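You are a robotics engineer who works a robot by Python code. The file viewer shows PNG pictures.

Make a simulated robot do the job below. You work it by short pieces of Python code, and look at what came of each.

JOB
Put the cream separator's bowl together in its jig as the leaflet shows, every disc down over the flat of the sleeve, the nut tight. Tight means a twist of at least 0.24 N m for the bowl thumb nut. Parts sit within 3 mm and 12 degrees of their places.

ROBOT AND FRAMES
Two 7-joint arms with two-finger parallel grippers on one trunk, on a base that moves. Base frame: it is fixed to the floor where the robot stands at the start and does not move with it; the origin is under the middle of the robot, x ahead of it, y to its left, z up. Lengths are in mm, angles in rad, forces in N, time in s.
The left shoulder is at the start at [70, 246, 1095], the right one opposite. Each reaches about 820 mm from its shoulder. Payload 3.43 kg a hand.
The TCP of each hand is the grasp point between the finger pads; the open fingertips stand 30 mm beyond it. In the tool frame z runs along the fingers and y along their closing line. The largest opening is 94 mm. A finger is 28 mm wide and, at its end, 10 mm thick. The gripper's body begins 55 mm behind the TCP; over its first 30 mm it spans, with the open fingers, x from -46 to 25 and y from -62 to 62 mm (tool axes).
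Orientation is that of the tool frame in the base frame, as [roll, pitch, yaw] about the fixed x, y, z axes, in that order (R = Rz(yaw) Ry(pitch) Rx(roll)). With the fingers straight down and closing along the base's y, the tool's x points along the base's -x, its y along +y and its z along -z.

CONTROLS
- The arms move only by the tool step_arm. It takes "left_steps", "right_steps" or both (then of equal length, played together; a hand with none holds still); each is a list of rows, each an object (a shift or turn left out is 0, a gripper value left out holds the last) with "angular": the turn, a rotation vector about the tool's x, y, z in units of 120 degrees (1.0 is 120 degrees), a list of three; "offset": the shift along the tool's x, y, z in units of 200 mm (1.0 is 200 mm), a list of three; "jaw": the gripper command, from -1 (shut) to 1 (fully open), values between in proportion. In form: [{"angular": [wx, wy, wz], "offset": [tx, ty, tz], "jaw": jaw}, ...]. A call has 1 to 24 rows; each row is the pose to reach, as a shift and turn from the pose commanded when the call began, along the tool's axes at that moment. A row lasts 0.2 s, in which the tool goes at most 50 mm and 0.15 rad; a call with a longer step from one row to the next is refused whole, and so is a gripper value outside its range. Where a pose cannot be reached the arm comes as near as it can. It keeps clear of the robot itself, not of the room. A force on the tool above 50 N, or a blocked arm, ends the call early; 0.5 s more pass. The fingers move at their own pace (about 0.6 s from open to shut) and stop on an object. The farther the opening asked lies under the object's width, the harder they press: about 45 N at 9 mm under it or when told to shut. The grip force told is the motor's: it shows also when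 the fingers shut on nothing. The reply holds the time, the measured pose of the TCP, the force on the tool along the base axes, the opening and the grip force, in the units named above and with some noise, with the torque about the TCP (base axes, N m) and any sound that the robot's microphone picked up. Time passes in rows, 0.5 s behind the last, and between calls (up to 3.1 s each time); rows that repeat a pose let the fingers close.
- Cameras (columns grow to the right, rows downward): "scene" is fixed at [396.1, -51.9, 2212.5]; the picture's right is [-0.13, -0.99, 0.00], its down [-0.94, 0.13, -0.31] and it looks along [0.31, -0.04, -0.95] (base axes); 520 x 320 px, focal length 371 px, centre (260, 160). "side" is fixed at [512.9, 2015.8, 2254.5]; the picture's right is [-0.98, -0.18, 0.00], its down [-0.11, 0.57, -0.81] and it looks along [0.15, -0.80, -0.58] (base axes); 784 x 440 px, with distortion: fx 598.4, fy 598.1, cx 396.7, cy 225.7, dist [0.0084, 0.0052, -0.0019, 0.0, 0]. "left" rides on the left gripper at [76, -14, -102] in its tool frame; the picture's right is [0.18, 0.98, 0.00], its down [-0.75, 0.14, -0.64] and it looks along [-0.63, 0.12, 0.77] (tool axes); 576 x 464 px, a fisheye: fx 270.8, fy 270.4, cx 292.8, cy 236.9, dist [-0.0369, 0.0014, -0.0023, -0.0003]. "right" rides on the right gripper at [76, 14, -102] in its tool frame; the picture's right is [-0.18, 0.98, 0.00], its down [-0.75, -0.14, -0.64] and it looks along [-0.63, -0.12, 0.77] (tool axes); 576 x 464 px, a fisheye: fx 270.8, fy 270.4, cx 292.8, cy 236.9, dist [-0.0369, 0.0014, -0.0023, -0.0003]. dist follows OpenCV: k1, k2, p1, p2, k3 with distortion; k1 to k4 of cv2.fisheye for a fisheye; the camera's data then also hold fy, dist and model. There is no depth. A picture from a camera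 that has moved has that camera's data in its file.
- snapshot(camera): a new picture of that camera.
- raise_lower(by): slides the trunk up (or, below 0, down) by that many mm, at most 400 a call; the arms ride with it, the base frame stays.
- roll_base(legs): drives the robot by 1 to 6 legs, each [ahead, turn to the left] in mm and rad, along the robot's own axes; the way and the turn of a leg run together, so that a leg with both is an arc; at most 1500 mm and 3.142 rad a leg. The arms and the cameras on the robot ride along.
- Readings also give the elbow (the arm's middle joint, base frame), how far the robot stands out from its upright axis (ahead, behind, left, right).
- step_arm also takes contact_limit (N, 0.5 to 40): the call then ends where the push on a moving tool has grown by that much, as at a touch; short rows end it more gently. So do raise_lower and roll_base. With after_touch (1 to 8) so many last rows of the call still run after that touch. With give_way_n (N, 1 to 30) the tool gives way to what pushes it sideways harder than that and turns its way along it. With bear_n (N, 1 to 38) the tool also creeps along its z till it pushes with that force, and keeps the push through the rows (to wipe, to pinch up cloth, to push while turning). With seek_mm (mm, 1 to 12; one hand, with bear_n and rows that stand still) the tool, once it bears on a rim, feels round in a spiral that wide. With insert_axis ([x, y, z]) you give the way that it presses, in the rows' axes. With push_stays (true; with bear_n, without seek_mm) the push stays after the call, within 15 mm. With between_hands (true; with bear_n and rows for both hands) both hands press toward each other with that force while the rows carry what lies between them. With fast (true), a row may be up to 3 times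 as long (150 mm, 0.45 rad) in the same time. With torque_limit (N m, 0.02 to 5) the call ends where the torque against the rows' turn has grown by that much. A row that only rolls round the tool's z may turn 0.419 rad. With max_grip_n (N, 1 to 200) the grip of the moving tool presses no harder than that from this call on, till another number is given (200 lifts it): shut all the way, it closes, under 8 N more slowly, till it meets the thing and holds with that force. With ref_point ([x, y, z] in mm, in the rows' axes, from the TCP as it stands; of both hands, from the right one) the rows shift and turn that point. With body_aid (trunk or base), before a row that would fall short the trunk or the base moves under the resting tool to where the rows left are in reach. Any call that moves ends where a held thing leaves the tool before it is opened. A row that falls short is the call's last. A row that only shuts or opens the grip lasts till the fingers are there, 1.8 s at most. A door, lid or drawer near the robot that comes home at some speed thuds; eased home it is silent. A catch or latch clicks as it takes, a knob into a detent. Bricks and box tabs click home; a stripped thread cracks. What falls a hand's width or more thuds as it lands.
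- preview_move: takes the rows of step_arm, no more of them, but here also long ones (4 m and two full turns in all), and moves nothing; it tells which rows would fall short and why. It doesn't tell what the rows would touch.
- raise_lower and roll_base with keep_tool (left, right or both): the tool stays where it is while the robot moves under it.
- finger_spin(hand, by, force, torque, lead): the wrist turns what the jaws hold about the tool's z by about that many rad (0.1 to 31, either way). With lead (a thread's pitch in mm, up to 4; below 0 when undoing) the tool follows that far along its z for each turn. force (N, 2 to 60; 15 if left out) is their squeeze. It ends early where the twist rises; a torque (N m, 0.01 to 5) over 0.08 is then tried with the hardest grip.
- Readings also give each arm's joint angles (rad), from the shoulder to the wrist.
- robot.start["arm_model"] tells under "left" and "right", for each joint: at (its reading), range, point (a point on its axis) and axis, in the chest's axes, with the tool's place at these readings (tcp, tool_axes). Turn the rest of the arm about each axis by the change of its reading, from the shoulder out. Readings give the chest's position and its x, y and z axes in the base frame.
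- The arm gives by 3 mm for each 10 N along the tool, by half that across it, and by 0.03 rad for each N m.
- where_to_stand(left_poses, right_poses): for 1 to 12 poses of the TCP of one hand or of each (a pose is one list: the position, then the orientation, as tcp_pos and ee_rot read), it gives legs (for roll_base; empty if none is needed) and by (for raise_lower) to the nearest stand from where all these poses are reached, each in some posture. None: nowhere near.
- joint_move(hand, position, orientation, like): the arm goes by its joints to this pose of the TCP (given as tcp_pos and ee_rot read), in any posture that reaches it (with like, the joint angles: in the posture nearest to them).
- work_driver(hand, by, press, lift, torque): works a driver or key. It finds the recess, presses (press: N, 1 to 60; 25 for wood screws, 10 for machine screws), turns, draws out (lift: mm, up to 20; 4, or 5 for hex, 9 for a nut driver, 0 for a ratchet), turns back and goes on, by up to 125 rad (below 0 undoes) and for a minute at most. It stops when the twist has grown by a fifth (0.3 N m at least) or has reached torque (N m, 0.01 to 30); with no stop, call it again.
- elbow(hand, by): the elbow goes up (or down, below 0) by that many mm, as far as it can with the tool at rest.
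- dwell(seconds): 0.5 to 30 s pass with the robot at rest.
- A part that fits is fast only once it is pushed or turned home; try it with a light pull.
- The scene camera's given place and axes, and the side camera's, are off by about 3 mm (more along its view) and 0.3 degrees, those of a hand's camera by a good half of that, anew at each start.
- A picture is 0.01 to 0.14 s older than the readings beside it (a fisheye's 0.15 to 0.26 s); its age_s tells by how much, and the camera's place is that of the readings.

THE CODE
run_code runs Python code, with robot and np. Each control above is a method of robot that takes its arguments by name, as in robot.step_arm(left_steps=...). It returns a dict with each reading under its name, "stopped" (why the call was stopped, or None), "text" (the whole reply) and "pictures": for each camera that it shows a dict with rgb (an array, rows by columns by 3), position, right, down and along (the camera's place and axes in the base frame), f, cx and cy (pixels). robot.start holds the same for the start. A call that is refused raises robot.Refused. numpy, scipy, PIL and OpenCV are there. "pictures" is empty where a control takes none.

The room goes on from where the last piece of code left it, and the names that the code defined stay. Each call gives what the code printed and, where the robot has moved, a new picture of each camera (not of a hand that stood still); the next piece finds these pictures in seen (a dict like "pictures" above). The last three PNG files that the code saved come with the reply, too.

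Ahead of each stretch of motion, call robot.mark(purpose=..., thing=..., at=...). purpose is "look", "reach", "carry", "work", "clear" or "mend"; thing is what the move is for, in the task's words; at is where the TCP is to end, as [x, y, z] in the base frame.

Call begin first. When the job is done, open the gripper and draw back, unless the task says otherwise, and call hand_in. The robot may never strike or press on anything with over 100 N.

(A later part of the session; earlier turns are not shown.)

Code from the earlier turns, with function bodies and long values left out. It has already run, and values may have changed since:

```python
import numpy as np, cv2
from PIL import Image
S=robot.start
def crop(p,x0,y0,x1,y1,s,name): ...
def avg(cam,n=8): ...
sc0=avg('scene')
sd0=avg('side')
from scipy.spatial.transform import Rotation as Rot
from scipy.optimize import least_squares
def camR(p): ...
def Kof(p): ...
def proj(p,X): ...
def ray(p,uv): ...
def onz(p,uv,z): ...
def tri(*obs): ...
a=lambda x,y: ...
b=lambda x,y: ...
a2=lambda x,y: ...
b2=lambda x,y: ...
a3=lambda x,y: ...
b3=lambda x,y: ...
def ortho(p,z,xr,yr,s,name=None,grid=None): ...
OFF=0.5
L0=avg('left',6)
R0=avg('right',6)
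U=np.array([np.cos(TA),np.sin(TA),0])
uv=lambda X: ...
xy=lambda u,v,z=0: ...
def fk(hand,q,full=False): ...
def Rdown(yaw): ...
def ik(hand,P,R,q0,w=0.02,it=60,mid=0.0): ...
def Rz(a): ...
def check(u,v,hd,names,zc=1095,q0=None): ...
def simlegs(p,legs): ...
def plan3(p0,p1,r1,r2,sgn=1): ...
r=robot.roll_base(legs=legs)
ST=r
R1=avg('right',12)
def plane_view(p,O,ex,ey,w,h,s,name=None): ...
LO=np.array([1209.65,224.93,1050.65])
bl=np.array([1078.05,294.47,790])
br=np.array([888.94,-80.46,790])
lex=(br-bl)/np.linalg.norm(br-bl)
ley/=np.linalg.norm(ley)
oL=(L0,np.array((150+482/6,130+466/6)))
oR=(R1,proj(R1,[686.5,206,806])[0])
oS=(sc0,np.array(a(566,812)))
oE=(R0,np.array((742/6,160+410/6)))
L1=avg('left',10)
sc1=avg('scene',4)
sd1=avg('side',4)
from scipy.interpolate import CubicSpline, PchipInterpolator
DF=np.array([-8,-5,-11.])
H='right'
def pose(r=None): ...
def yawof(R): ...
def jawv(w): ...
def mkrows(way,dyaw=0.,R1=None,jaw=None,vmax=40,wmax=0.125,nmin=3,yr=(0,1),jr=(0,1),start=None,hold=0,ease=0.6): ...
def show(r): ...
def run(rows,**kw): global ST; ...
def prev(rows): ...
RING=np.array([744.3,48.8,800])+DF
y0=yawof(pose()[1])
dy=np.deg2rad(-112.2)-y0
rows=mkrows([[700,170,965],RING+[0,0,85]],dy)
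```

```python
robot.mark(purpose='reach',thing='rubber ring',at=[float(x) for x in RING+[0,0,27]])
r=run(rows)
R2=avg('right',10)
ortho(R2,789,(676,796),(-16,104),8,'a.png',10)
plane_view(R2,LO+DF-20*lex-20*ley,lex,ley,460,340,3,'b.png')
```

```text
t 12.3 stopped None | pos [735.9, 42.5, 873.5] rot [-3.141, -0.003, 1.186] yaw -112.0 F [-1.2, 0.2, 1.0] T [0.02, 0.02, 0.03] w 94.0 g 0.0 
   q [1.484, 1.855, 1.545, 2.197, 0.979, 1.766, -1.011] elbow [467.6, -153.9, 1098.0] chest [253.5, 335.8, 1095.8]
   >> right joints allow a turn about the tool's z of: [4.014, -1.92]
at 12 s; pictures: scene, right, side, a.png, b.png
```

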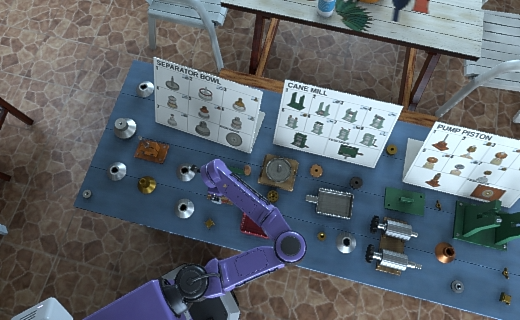

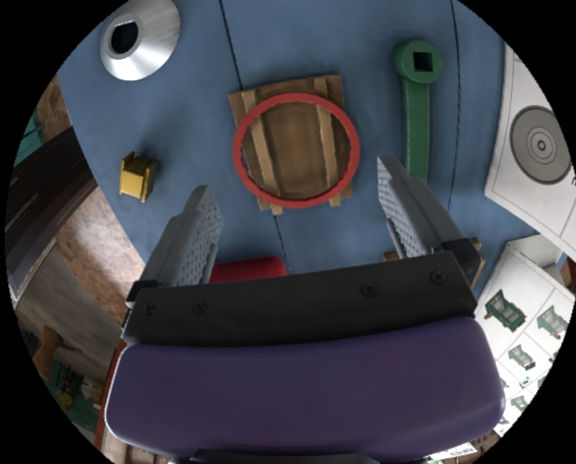

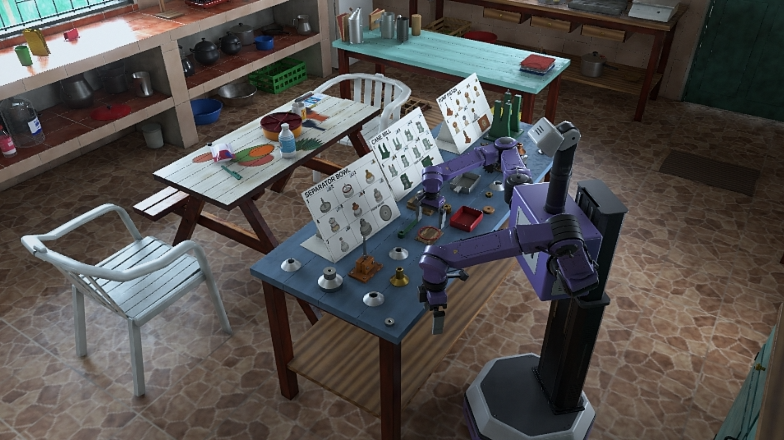

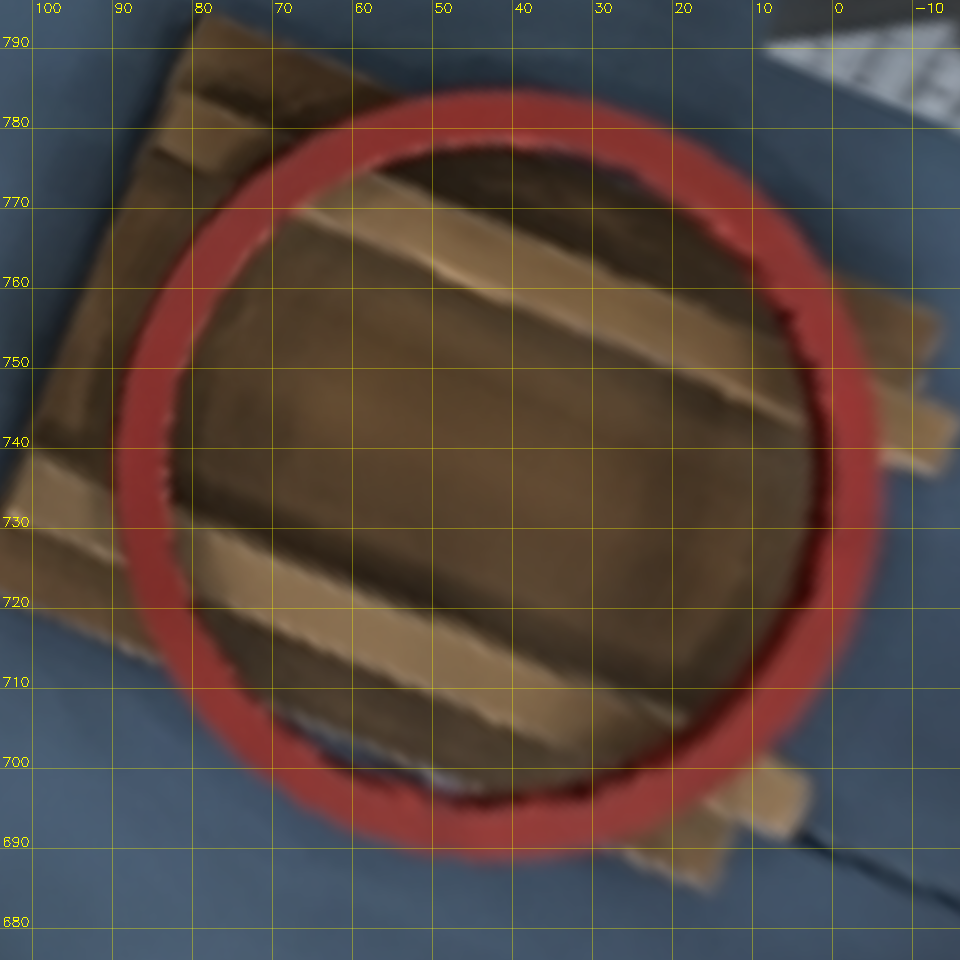

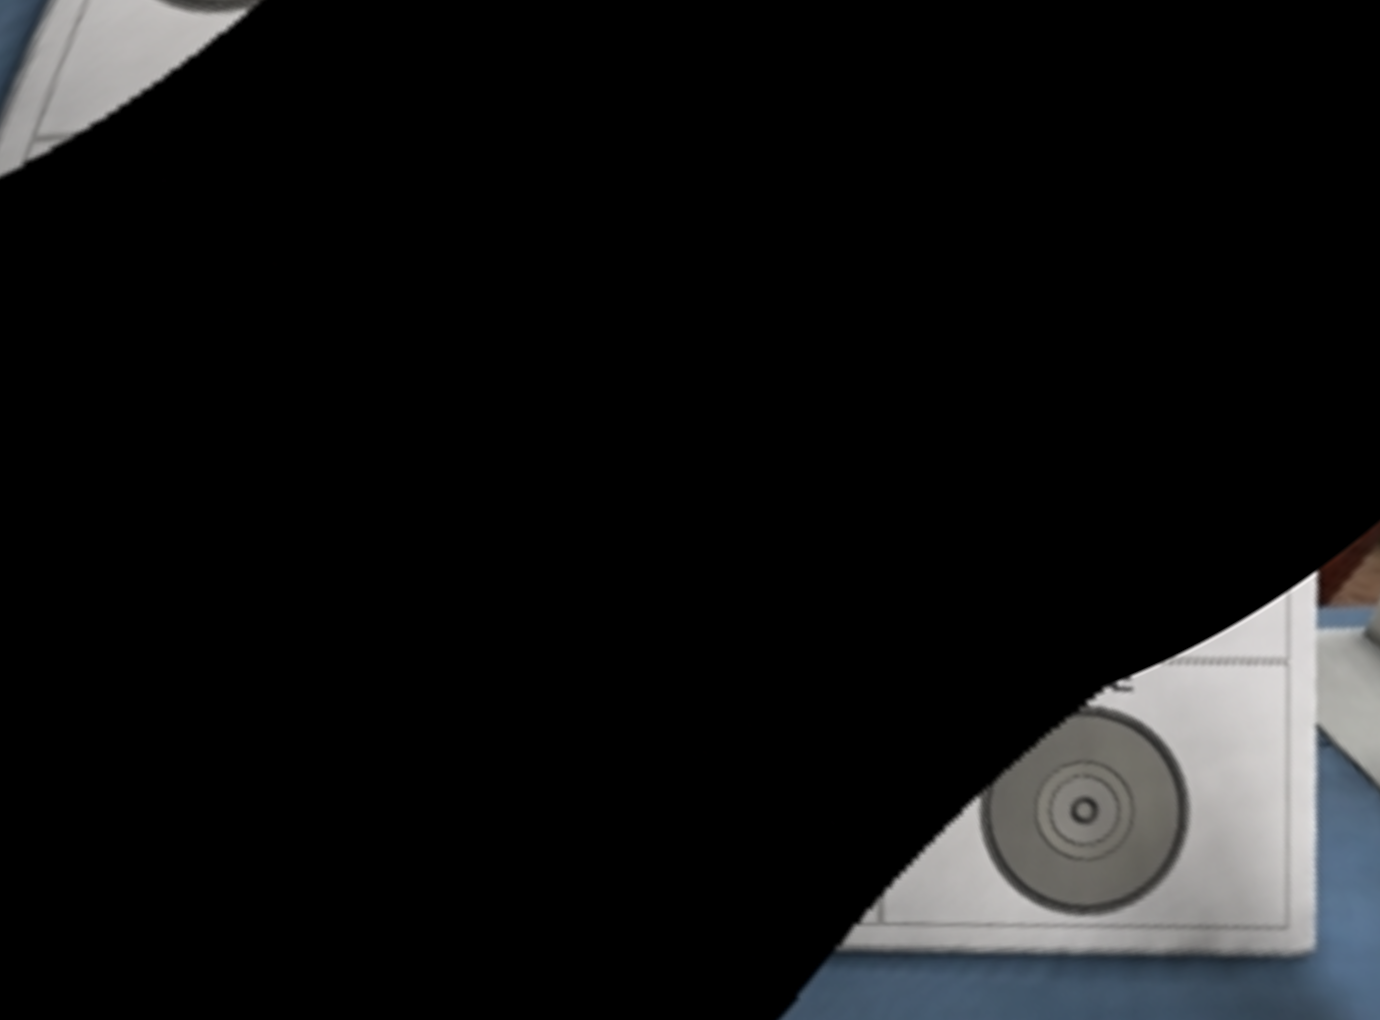

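```python
from scipy.ndimage import map_coordinates, gaussian_filter
def circ(c,r,t): return np.stack([c[0]+r*np.cos(t),c[1]+r*np.sin(t),np.full(len(t),c[2])],1)
def samp(ch,q): return map_coordinates(ch,[q[:,1]-OFF,q[:,0]-OFF],order=3,mode='nearest')
def edges(p,ch,c,r,t,sign,rng=3,step=0.1):
    """radial edge search in the plane z=c[2]; sign=+1: ch rises outward"""
    ds=np.arange(-rng,rng+1e-9,step); out=[];st=[]
    P=np.concatenate([circ(c,r+d,t) for d in ds]); v=samp(ch,proj(p,P)).reshape(len(ds),len(t))
    g=np.gradient(gaussian_filter(v,(2,0)),axis=0)/step; g=np.abs(g) if sign==0 else g*sign
    k=g[1:-1].argmax(0)+1; rr=r+ds[k]
    P=np.stack([c[0]+rr*np.cos(t),c[1]+rr*np.sin(t),np.full(len(t),c[2])],1)
    return proj(p,P),g[k,np.arange(len(t))],rr
def fitc(P):
    s=least_squares(lambda z:np.hypot(P[:,0]-z[0],P[:,1]-z[1])-z[2],[P[:,0].mean(),P[:,1].mean(),np.ptp(P[:,0])/2],loss='soft_l1',f_scale=0.2); return s.x,np.median(np.abs(s.fun))
def red(p): im=p['rgb'].astype(float); return im[...,0]-im[...,1]
def camaz(p,c): return np.arctan2(p['position'][1]-c[1],p['position'][0]-c[0])
t2=camaz(R2,RING)+np.pi+np.linspace(-2.2,2.2,90)
e2,_,_=edges(R2,red(R2),[736.8,41.5,789],48,t2,-1)
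c1=[728,55,806]; t1=camaz(R1,RING)+np.pi+np.linspace(-1.4,1.4,60)
e1,_,_=edges(R1,red(R1),c1,45.5,t1,-1,4)
for z in (786,789,792,795,798):
    print(z,fitc(onz(R2,e2,z)),fitc(onz(R1,e1,z)))
crop(R2,215,60,385,230,7,'a.png'); crop(R1,45,130,115,210,14,'b.png'); crop(R2,85,0,195,95,10,'c.png')
print('D',tri(oL,oR,(R2,np.array((124,38.)))))
```

```text
786 (array([736.08,  40.56,  48.8 ]), np.float64(0.10700953302493943)) (array([741.97,  33.77,  46.92]), np.float64(0.19411279765544975))
789 (array([736.71,  41.62,  48.04]), np.float64(0.1055079944411581)) (array([740.1 ,  36.94,  46.51]), np.float64(0.19252343762344992))
792 (array([737.34,  42.69,  47.27]), np.float64(0.10400325252462395)) (array([738.22,  40.12,  46.1 ]), np.float64(0.1909336987467185))
795 (array([737.97,  43.76,  46.5 ]), np.float64(0.10249521427326158)) (array([736.34,  43.29,  45.7 ]), np.float64(0.1893435665233909))
798 (array([738.6 ,  44.82,  45.74]), np.float64(0.10098377055043528)) (array([734.46,  46.46,  45.29]), np.float64(0.18775305687973898))
D (array([692.94, 199.37, 796.07]), [array([ 0.8, -0.3]), array([-0.3,  0.9]), array([0.2, 1.4])])
at 12 s; pictures: a.png, b.png, c.png
```

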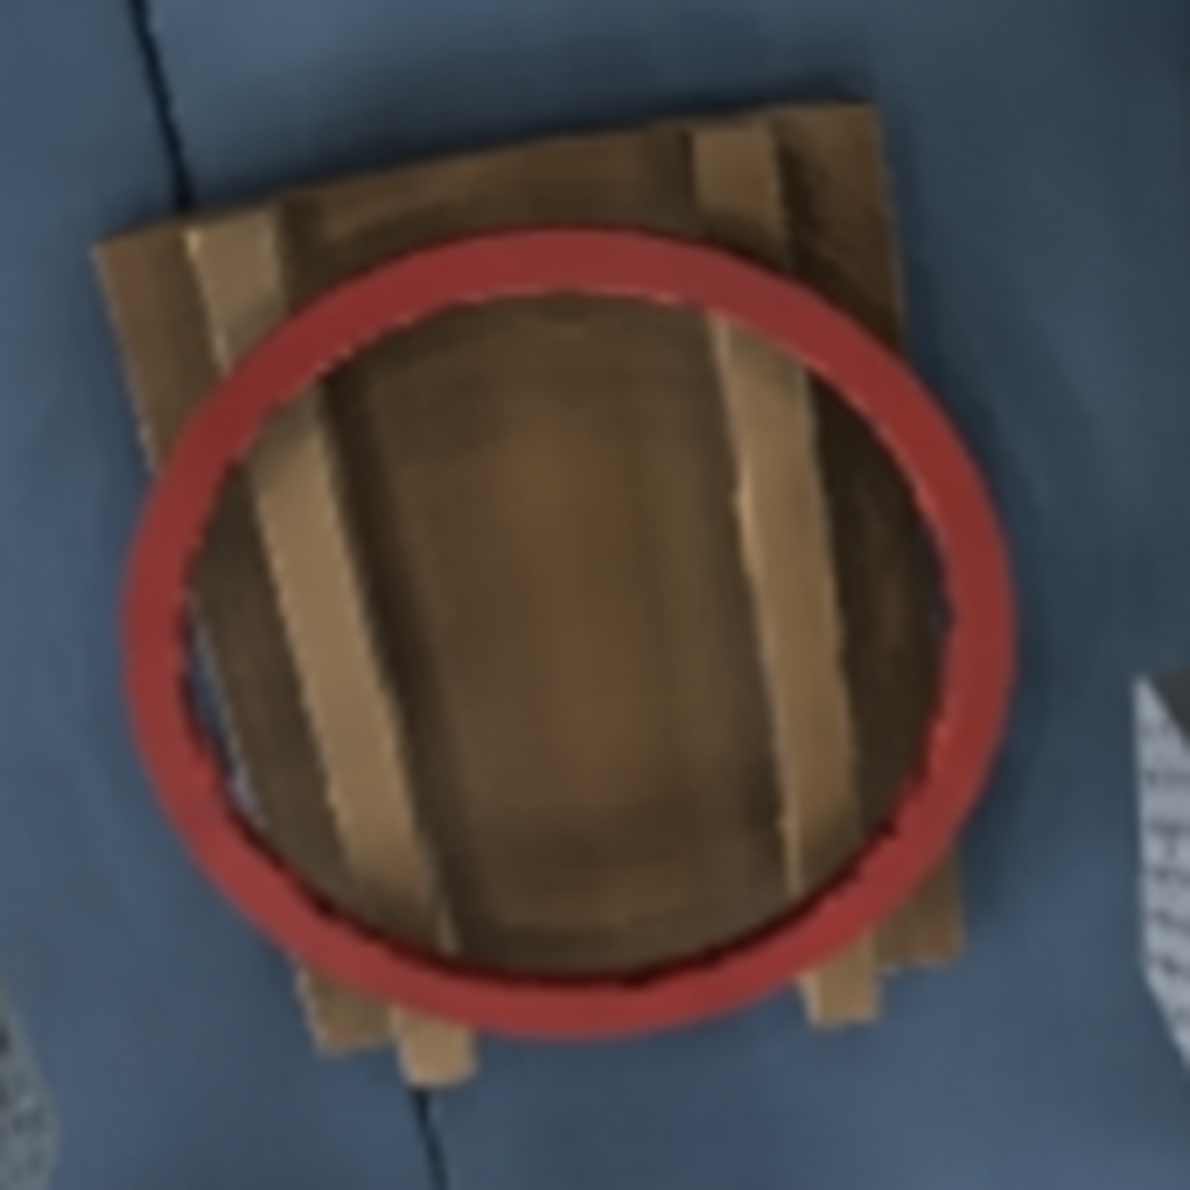

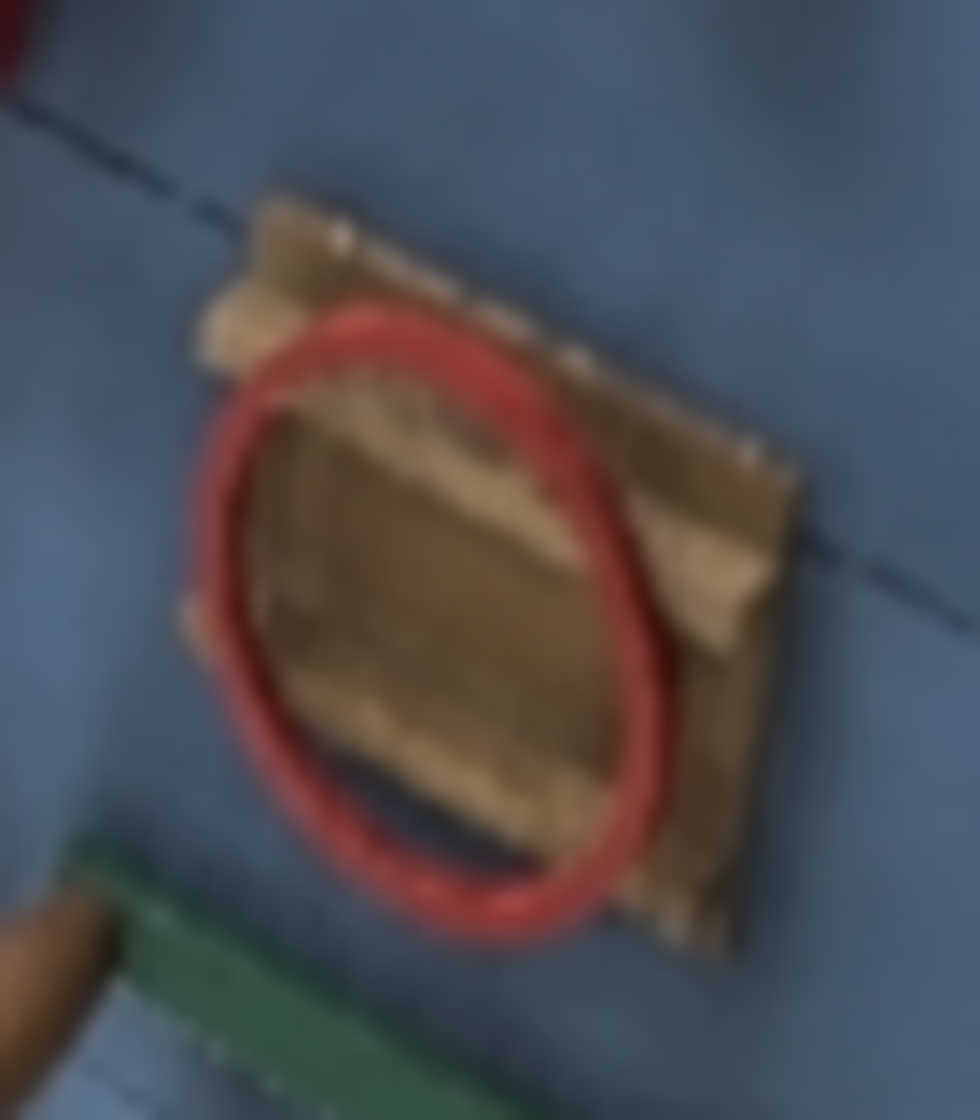

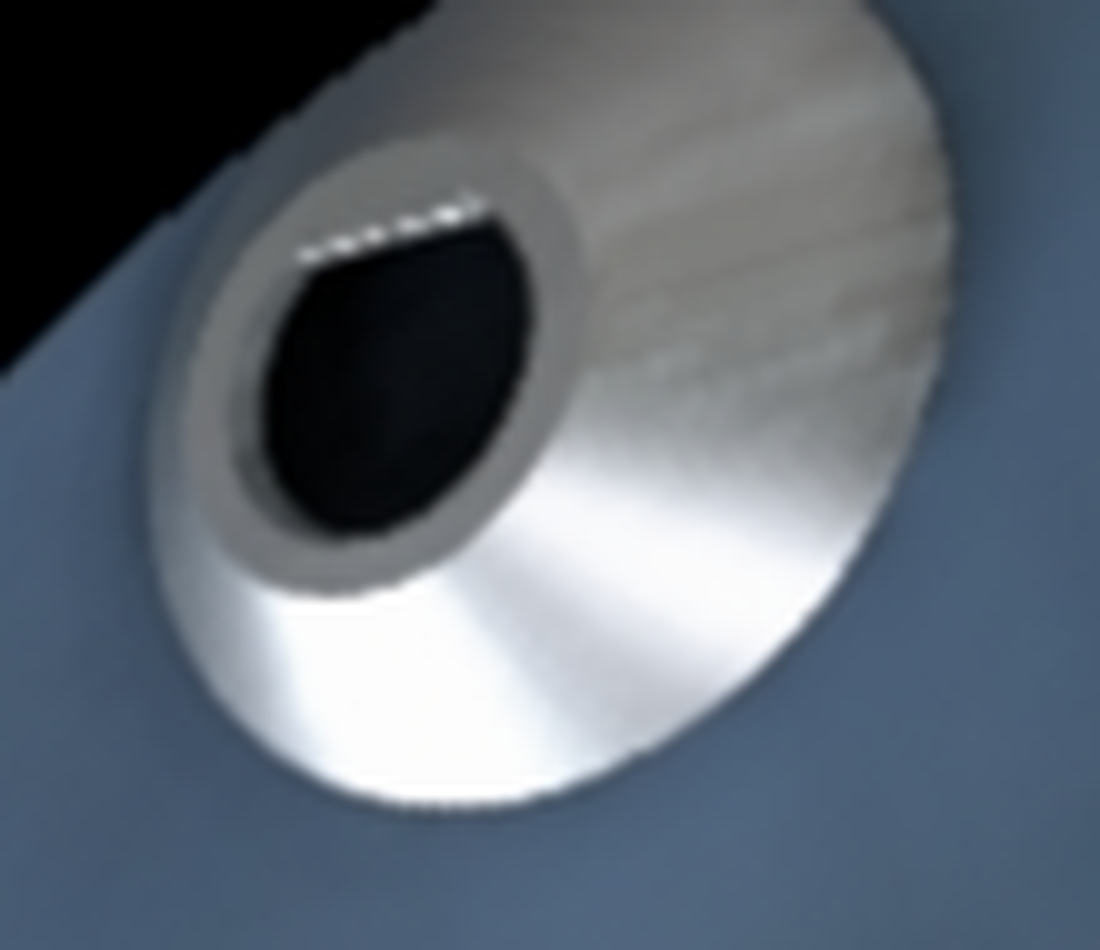

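```python
CP=np.array([76,14,-102.])
def toolcam(p,r=None):
    P,R=pose(r); q=dict(p)
    q['position']=R.T@(p['position']-P)
    for k in ('right','down','along'): q[k]=R.T@p[k]
    return q
tc=toolcam(R2); print({k:np.round(tc[k],4).tolist() for k in ('position','right','down','along')})
print({k:np.round(toolcam(R0,S)[k],4).tolist() for k in ('position','right','down','along')})
def overlay(p,box,s,curves=(),pts=(),name=None,gain=1.0,gamma=1.0):
    x0,y0,x1,y1=box
    im=np.array(Image.fromarray(p['rgb']).crop(box).resize(((x1-x0)*s,(y1-y0)*s),Image.BICUBIC))
    im=np.ascontiguousarray(np.clip(255*(im/255.*gain)**gamma,0,255).astype(np.uint8))
    for C in curves:
        q=(proj(p,C)-[x0,y0])*s
        cv2.polylines(im,[np.round(q*16).astype(np.int32)],False,(255,255,0),1,cv2.LINE_AA,4)
    for P in pts:
        q=(proj(p,P)[0]-[x0,y0])*s; cv2.circle(im,(int(q[0]),int(q[1])),3,(0,255,0),-1)
    if name: Image.fromarray(im).save(name)
    return im
def seg(a,b,n=20): return np.linspace(np.array(a,float),np.array(b,float),n)
def fing(w,hx=14):
    cs=[]
    for s in (-1,1):
        y=s*w/2; cs+=[seg([hx,y,30],[-hx,y,30]),seg([hx,y,30],[hx,y,-30]),seg([-hx,y,30],[-hx,y,-30]),seg([hx,y,30],[hx,y+s*10,30])]
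    return cs
i1=overlay(tc,(150,170,240,290),8,fing(94),gain=1.3); i2=overlay(tc,(365,145,455,265),8,fing(94),gain=1.3)
Image.fromarray(np.hstack([i1,i2])).save('a.png')
```

```text
{'position': [76.6492, 12.61, -103.378], 'right': [-0.1848, 0.9828, -0.0019], 'down': [-0.7526, -0.1428, -0.6429], 'along': [-0.6319, -0.1173, 0.766]}
{'position': [76.3825, 14.5604, -102.7561], 'right': [-0.1842, 0.9829, -0.0013], 'down': [-0.7521, -0.1417, -0.6436], 'along': [-0.6327, -0.1176, 0.7653]}
at 12 s; pictures: a.png
```

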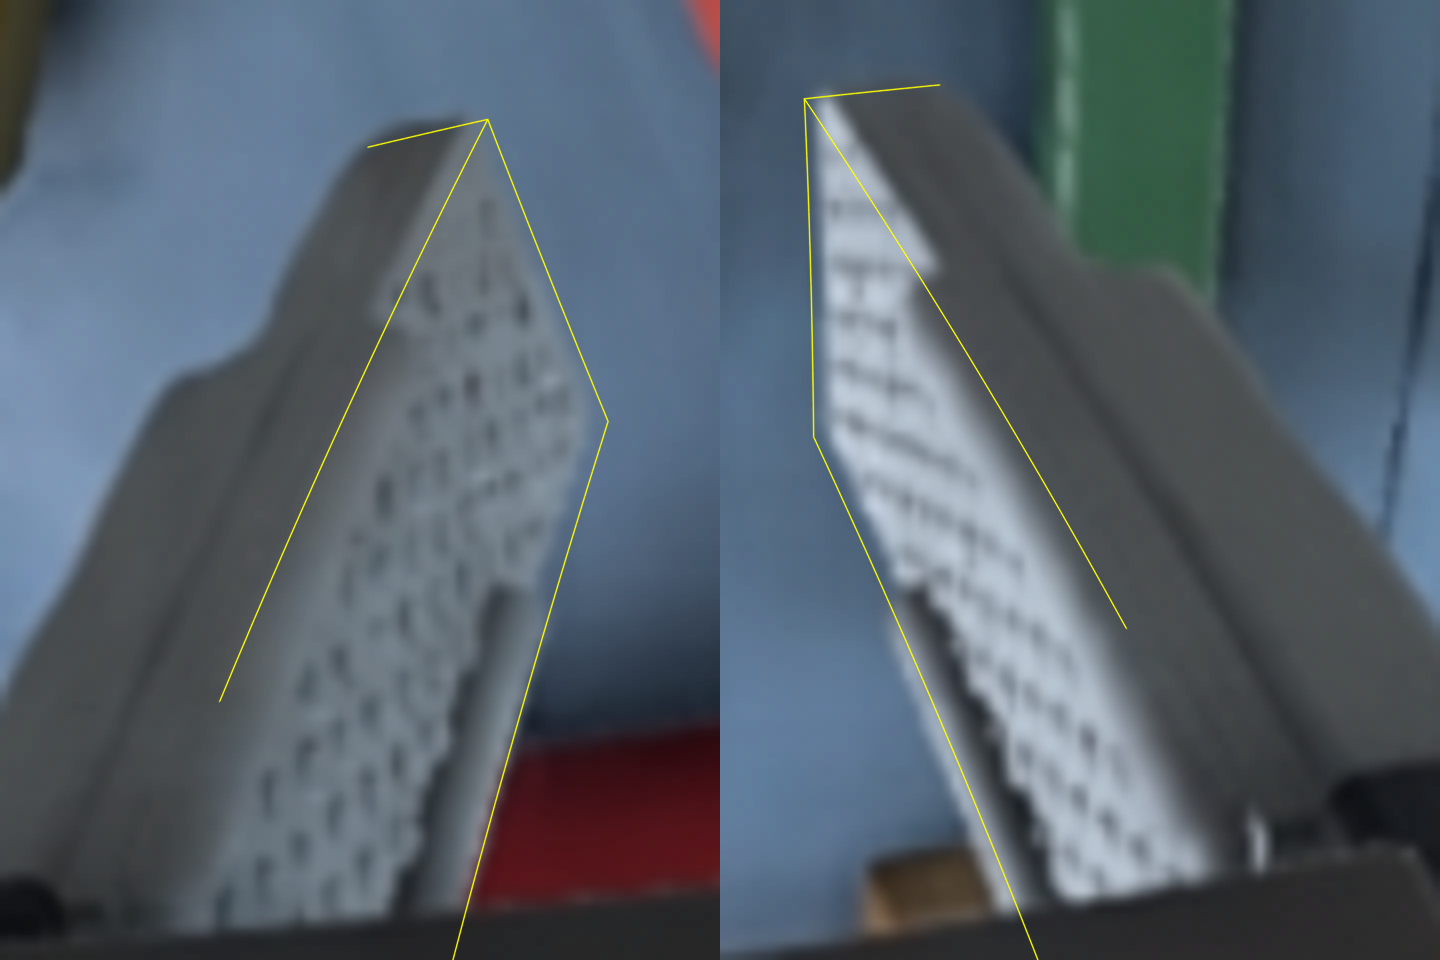

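```python
Lx=robot.snapshot(camera='left')['pictures']['left']
for p in (L1,Lx): print(p['position'],p['right'].tolist(),p['along'].tolist())
print(ST['left_tcp_pos'],ST['left_ee_rot'],ST['robot x, y, heading'])
def chest(r): return np.array(r['chest position']),np.array(r['chest axes']).T
C,CR=chest(ST); P,R=fk('right',ST['right_joint angles']); print('fk',C+CR@P,'read',ST['right_tcp_pos'])
P,R=pose(); print('from cam',R2['position']-R@np.array([76.3,14,-102.5]))
print(toolcam(R1,{'right_tcp_pos':[602.4,415.1,1030.2],'right_ee_rot':[3.141,-0.002,-2.764]})['position'])
print(ST['pictures'].keys())
```

```text
[ 568.4  732.7 1157.1] [-0.5336, 0.8457, -0.0001] [0.5436, 0.3428, -0.7662]
[ 568.1  732.8 1157.1] [-0.5337, 0.8457, -0.0004] [0.5438, 0.3428, -0.766]
[631.8, 772.4, 1054.3] [3.141, 0.0, -2.763] [252.7, 333.6, 0.381]
fk [735.61  44.82 874.02] read [735.9, 42.5, 873.5]
from cam [734.74  43.34 874.38]
[  77.5    14.58 -101.94]
dict_keys([])
at 12 s; pictures: none, as the robot has not moved
```

```python
PAIRS=[(R0,S),(R1,{'right_tcp_pos':[602.4,415.1,1030.2],'right_ee_rot':[3.141,-0.002,-2.764]}),(R2,ST)]
def rpose(r): return np.array(r[H+'_tcp_pos'],float),Rot.from_euler('xyz',r[H+'_ee_rot']).as_matrix()
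def mount():
    Rm=Rot.from_matrix([rpose(r)[1].T@camR(p) for p,r in PAIRS]).mean().as_matrix()
    cp=np.mean([(camR(p)@Rm.T).T@(p['position']-rpose(r)[0]) for p,r in PAIRS],0)
    return np.clip(cp,CP-0.5,CP+0.5),Rm,cp
MP,MR,_=mount(); print(MP,_,MR)
def campose(p): R=camR(p)@MR.T; return p['position']-R@MP,R
CUR=R2
def pose(r=None): return rpose(r) if r is not None else campose(CUR)
def run(rows,**kw):
    global ST,CUR
    r=robot.step_arm(**{H+'_steps':rows},**kw); after(r); return r
def after(r):
    global ST,CUR
    ST=r; show(r); CUR=robot.snapshot(camera=H)['pictures'][H]; PAIRS.append((CUR,r))
    P,R=pose(); print('   cam-pose',P,'yaw %.1f'%np.rad2deg(yawof(R)),'tilt',R[:2,2]*1000)
def toolcam(p):
    q=dict(p); q['position']=MP.copy(); q['right'],q['down'],q['along']=MR.T.copy(); return q
RING=np.array([737.7,43.5,795.])
G=RING-U*41.75; G[2]=826
rows=mkrows([G+[3,-1,22],G],np.deg2rad(-112.2)-yawof(pose()[1]),jaw=20,jr=(0,0.6),vmax=14)
print(len(rows)); r=run(rows)
R3=avg('right',6); overlay(toolcam(R3),(220,110,440,290),5,fing(ST['right_width']),name='a.png')
```

```text
[  76.5    13.92 -102.5 ] [  76.84   13.92 -102.69] [[-0.18 -0.75 -0.63]
 [ 0.98 -0.14 -0.12]
 [-0.   -0.64  0.77]]
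7
t 14.1 stopped None | pos [699.1, 59.1, 826.4] rot [-3.141, -0.003, 1.179] yaw -112.4 F [-0.3, 0.2, -0.3] T [-0.05, -0.01, 0.01] w 20.7 g 0.0 
   q [1.459, 1.892, 1.395, 2.311, 0.93, 1.597, -0.84] elbow [453.4, -157.3, 1098.2] chest [253.5, 335.8, 1095.8]
   >> right joints allow a turn about the tool's z of: [4.887, -2.269]
   cam-pose [699.19  58.59 825.75] yaw -112.5 tilt [-1.22  4.65]
at 14 s; pictures: scene, right, side, a.png
```

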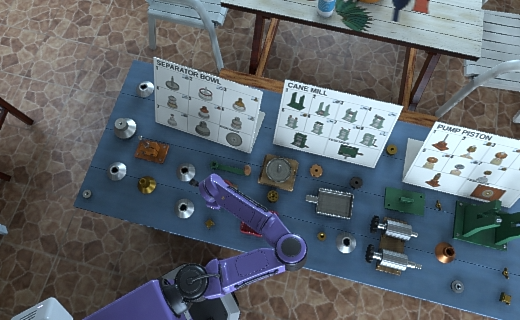

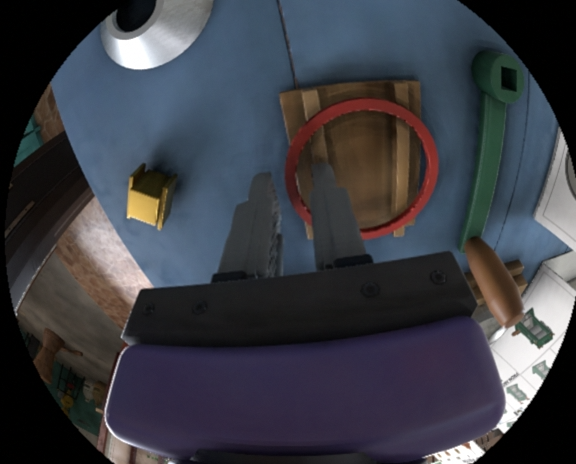

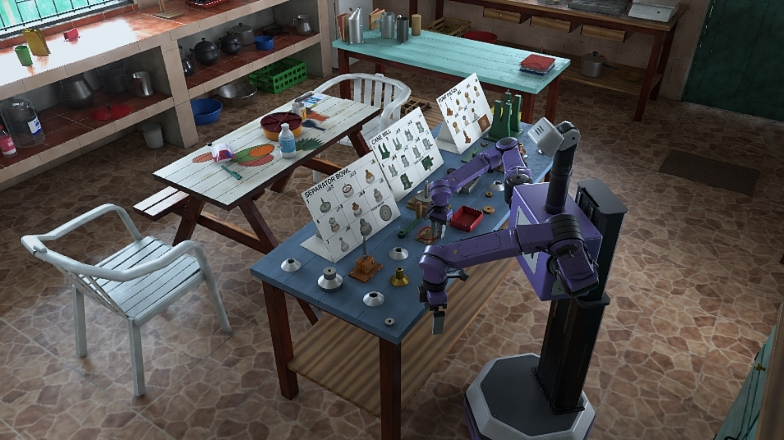

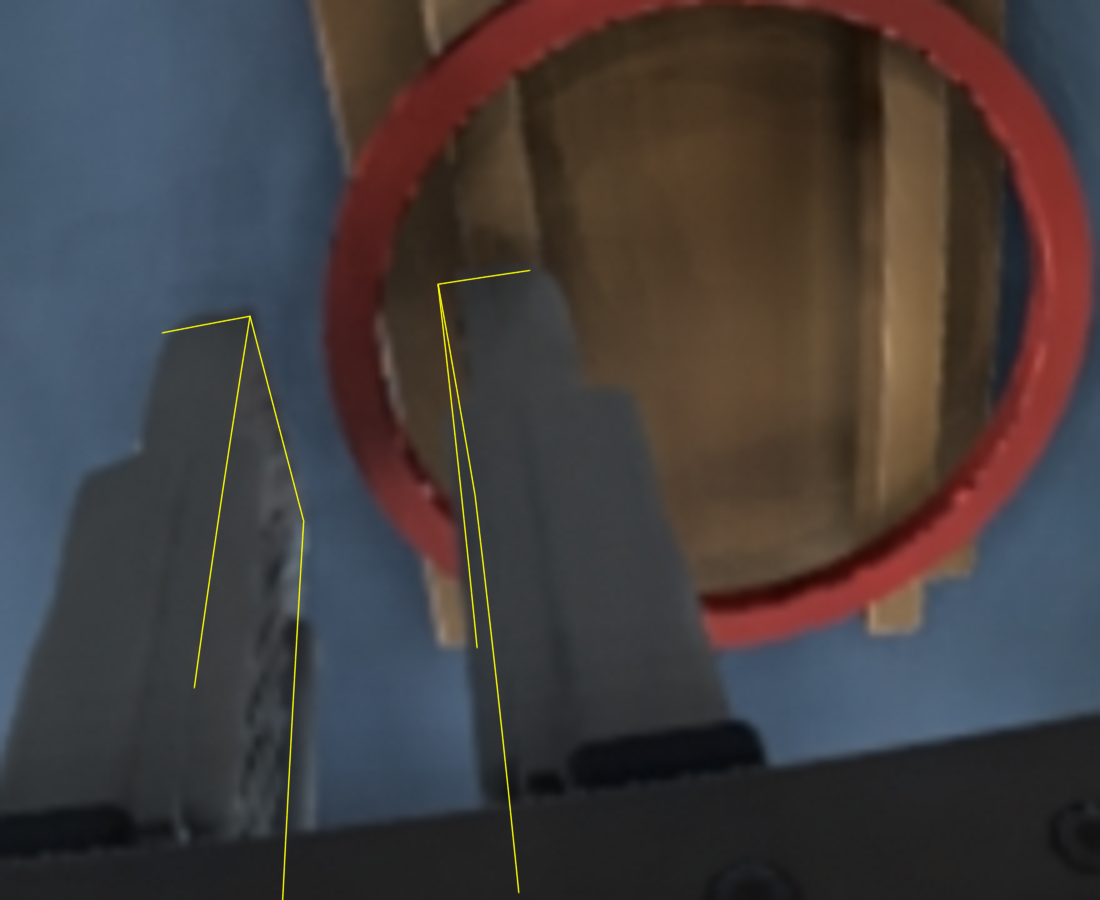

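```python
t3=camaz(R3,RING)+np.pi+np.r_[np.linspace(-2.2,-0.9,20),np.linspace(0.2,2.4,50)]
e3,g3,_=edges(R3,red(R3),RING,46,t3,-1)
for z in (792,794,795,796,798): print(z,fitc(onz(R2,e2,z))[0],fitc(onz(R3,e3[g3>np.median(g3)*0.5],z)))
def lin(d,n,jaw=None):
    P0,R0=pose(); rows=[]
    for i in range(1,n+1):
        row={'offset':[float(x) for x in R0.T@np.array(d,float)*i/n/200]}
        if jaw is not None: row['jaw']=jawv(jaw)
        rows.append(row)
    return rows
r=run(lin([0,0,-9],10),contact_limit=2.5)
```

```text
792 [737.34  42.69  47.27] (array([738.85,  42.16,  47.17]), np.float64(0.07855169359325131))
794 [737.76  43.4   46.76] (array([738.89,  43.35,  46.48]), np.float64(0.07746340235846105))
795 [737.97  43.76  46.5 ] (array([738.91,  43.95,  46.13]), np.float64(0.07691869314043842))
796 [738.18  44.11  46.25] (array([738.93,  44.54,  45.79]), np.float64(0.07637360055685605))
798 [738.6   44.82  45.74] (array([738.97,  45.74,  45.09]), np.float64(0.0752822462098095))
t 15.7 stopped stopped in row 5 (right hand): the force on the tool changed by as much as was asked; the commanded pose now lies on the row's line, as far along as the tool got | pos [700.1, 59.0, 823.4] rot [-3.141, -0.001, 1.179] yaw -112.4 F [-0.4, 1.3, 0.2] T [0.01, -0.01, 0.02] w 20.7 g 0.0 
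   q [1.459, 1.887, 1.388, 2.307, 0.927, 1.592, -0.834] elbow [460.3, -156.5, 1095.5] chest [253.4, 335.8, 1095.8]
   >> right joints allow a turn about the tool's z of: [4.887, -2.269]
   >> stopped in row 5 (right hand): the force on the tool changed by as much as was asked; the commanded pose now lies on the row's line, as far along as the tool got
   cam-pose [699.25  59.18 824.2 ] yaw -112.5 tilt [-0.35  3.37]
at 16 s; pictures: scene, side
```

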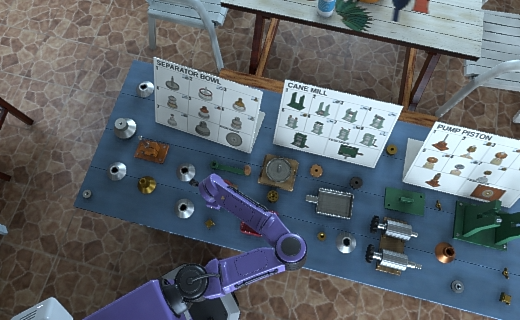

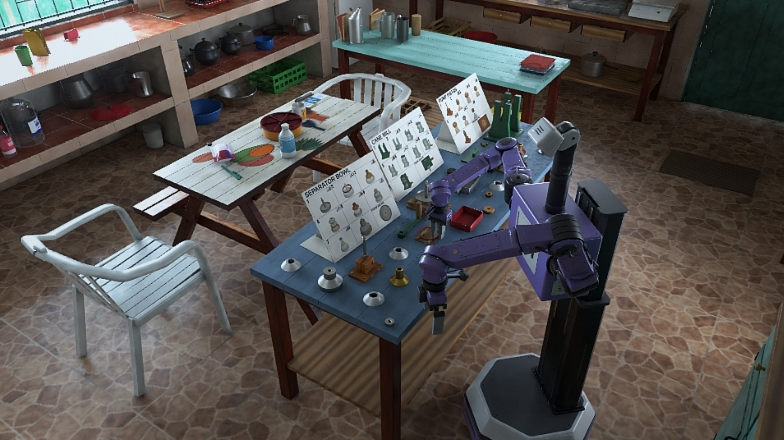

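```python
R4=avg('right',8)
crop(R4,260,70,450,260,7,'a.png')
c2=lambda x,y:np.array((215+x/7,60+y/7)); c3=lambda x,y:np.array((220+x/5,110+y/5)); c1=lambda x,y:np.array((45+x/14,130+y/14))
print(tri((R2,c2(815,1028)),(R3,c3(872,635))),tri((R2,c2(880,1020)),(R3,c3(922,630))),tri((R2,c2(410,1088)),(R3,c3(440,647))),tri((R2,c2(410,1088)),(R3,c3(440,647)),(R1,c1(205,310))))
print('plate',tri((R2,c2(962,960)),(R3,c3(975,575))),tri((R2,c2(92,248)),(R1,c1(797,480))))
```

```text
(array([737.38, -12.24, 790.34]), [array([ 0.3, -0.6]), array([-0.4,  0.8])]) (array([744.45, -15.42, 790.42]), [array([ 0.2, -0.5]), array([-0.3,  0.5])]) (array([656.9 , -34.76, 716.95]), [array([-0.5,  0.7]), array([ 0.6, -0.8])]) (array([688.59,  11.62, 790.79]), [array([-6.6, -2.8]), array([10. ,  6.2]), array([ 1. , -0.8])])
plate (array([755.59, -19.13, 781.11]), [array([ 0.2, -0.4]), array([-0.2,  0.4])]) (array([719.28, 107.18, 778.01]), [array([-0.2,  0.9]), array([0.3, 0.2])])
at 16 s; pictures: a.png
```

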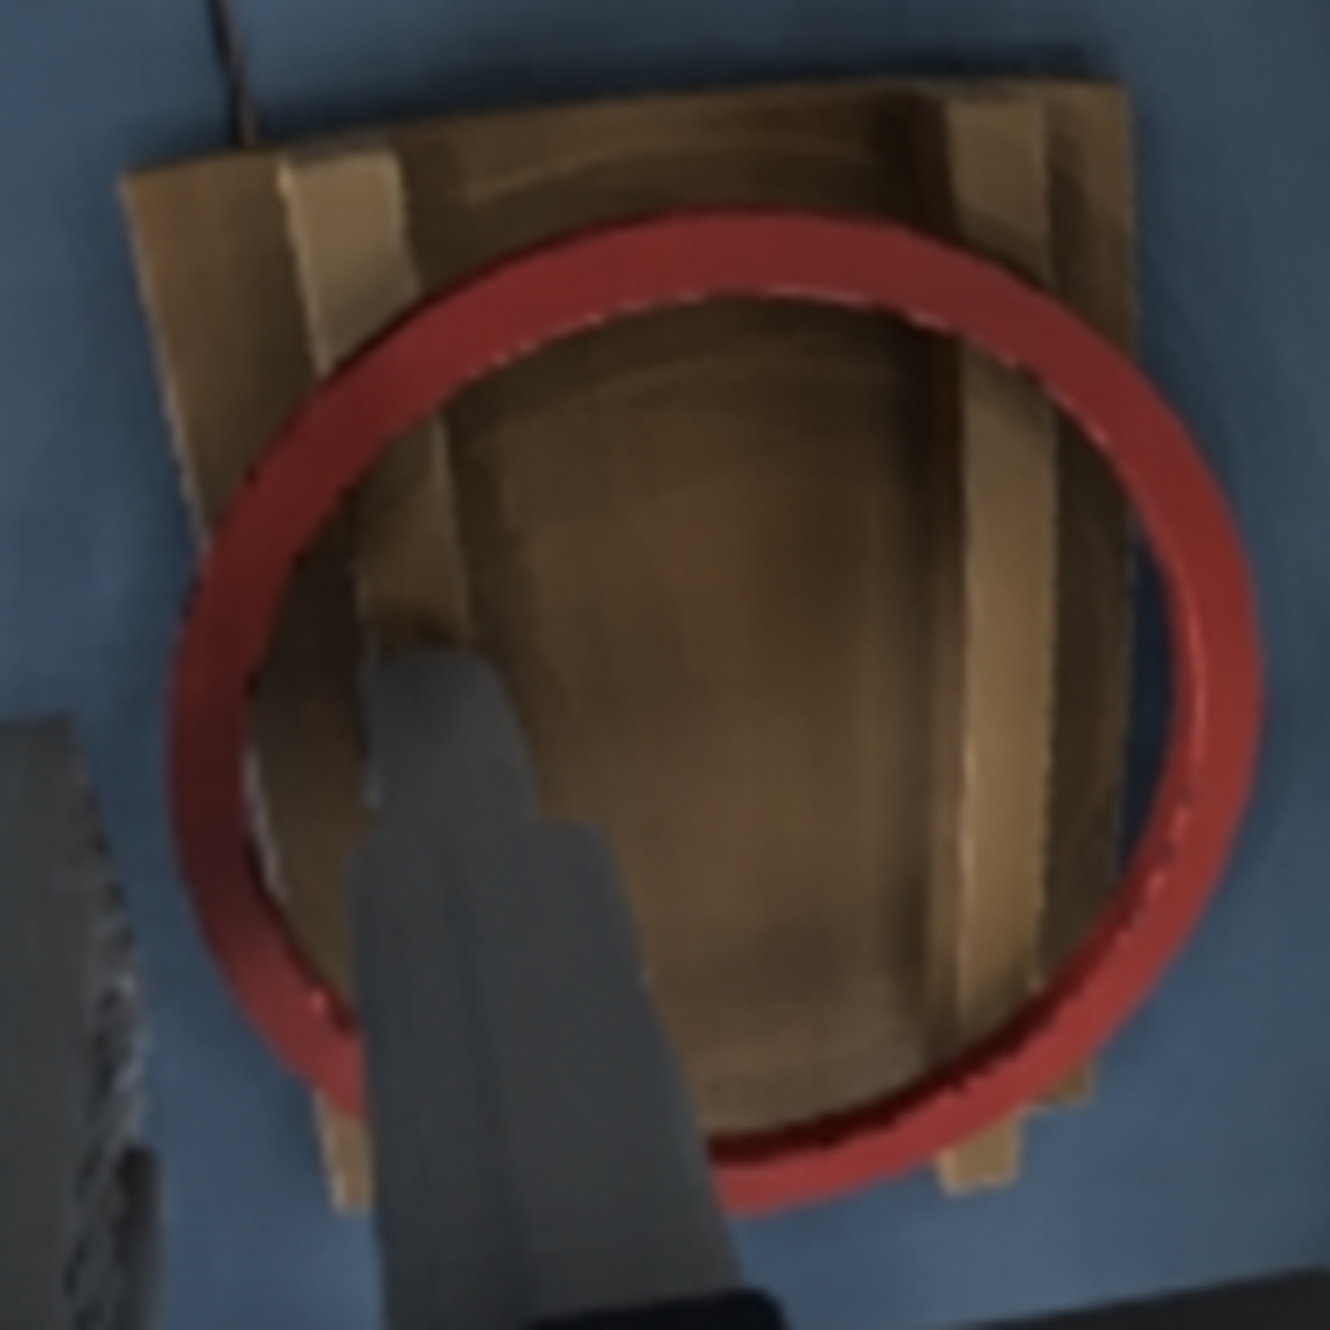

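```python
r=run(lin([0,0,-4],6),contact_limit=5)
```

```text
t 17.1 stopped stopped in row 5 (right hand): the force on the tool changed by as much as was asked; the commanded pose now lies on the row's line, as far along as the tool got | pos [700.1, 59.0, 823.4] rot [3.141, -0.001, 1.179] yaw -112.4 F [-0.5, -0.8, 0.8] T [-0.03, 0.03, 0.0] w 20.7 g 0.0 
   q [1.461, 1.887, 1.388, 2.307, 0.927, 1.592, -0.833] elbow [460.3, -156.5, 1095.5] chest [253.4, 335.8, 1095.7]
   >> right joints allow a turn about the tool's z of: [4.887, -2.269]
   >> stopped in row 5 (right hand): the force on the tool changed by as much as was asked; the commanded pose now lies on the row's line, as far along as the tool got
   cam-pose [699.19  59.16 824.19] yaw -112.5 tilt [0.09 3.16]
at 17 s; pictures: scene, side
```

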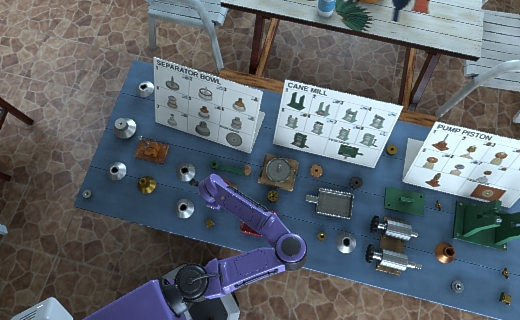

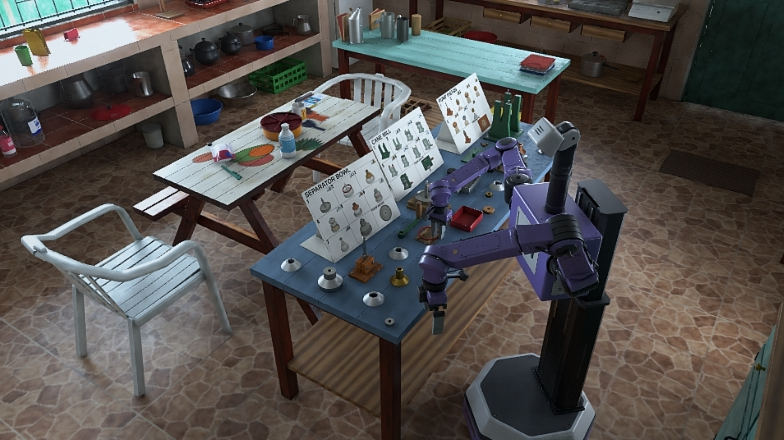

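```python
r=run([{'jaw':-1.0}],max_grip_n=22)
R5=avg('right',6)
J=np.array([782,-184.5,0.])
if 3<ST['right_width']<12:
    robot.mark(purpose='carry',thing='rubber ring',at=[float(x) for x in J-U*41.75+[0,0,855]])
    P=pose()[0]; T=J-U*41.75+[0,0,958]
    rows=mkrows([P+[0,-3,35],[P[0]+12,P[1]-70,925],T+[-8,60,0],T],np.deg2rad(-112.2)-yawof(pose()[1]),vmax=26)
    r=run(rows); R6=avg('right',10)
    crop(R6,230,40,450,270,6,'a.png')
```

```text
t 18.1 stopped None | pos [700.0, 61.3, 824.2] rot [3.141, -0.001, 1.179] yaw -112.4 F [0.1, 0.2, 0.2] T [-0.03, 0.02, -0.01] w 6.1 g 37.9 
   q [1.461, 1.883, 1.386, 2.307, 0.925, 1.593, -0.831] elbow [455.3, -157.2, 1095.3] chest [253.5, 335.8, 1095.8]
   >> right joints allow a turn about the tool's z of: [4.887, -2.269]
   cam-pose [700.69  60.05 824.79] yaw -112.4 tilt [0.39 1.49]
t 21.6 stopped None | pos [742.5, -168.1, 957.4] rot [3.141, 0.004, 1.188] yaw -111.9 F [-0.2, -0.3, -0.1] T [-0.02, 0.0, -0.03] w 6.2 g 37.5 
   q [1.396, 2.059, 1.808, 1.73, 0.991, 2.014, -1.796] elbow [406.6, -157.8, 1119.7] chest [253.5, 335.7, 1096.3]
   >> right joints allow a turn about the tool's z of: [5.411, -1.222]
   cam-pose [ 743.35 -169.57  958.11] yaw -111.9 tilt [-2.45 -0.11]
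at 22 s; pictures: scene, right, side, a.png
```

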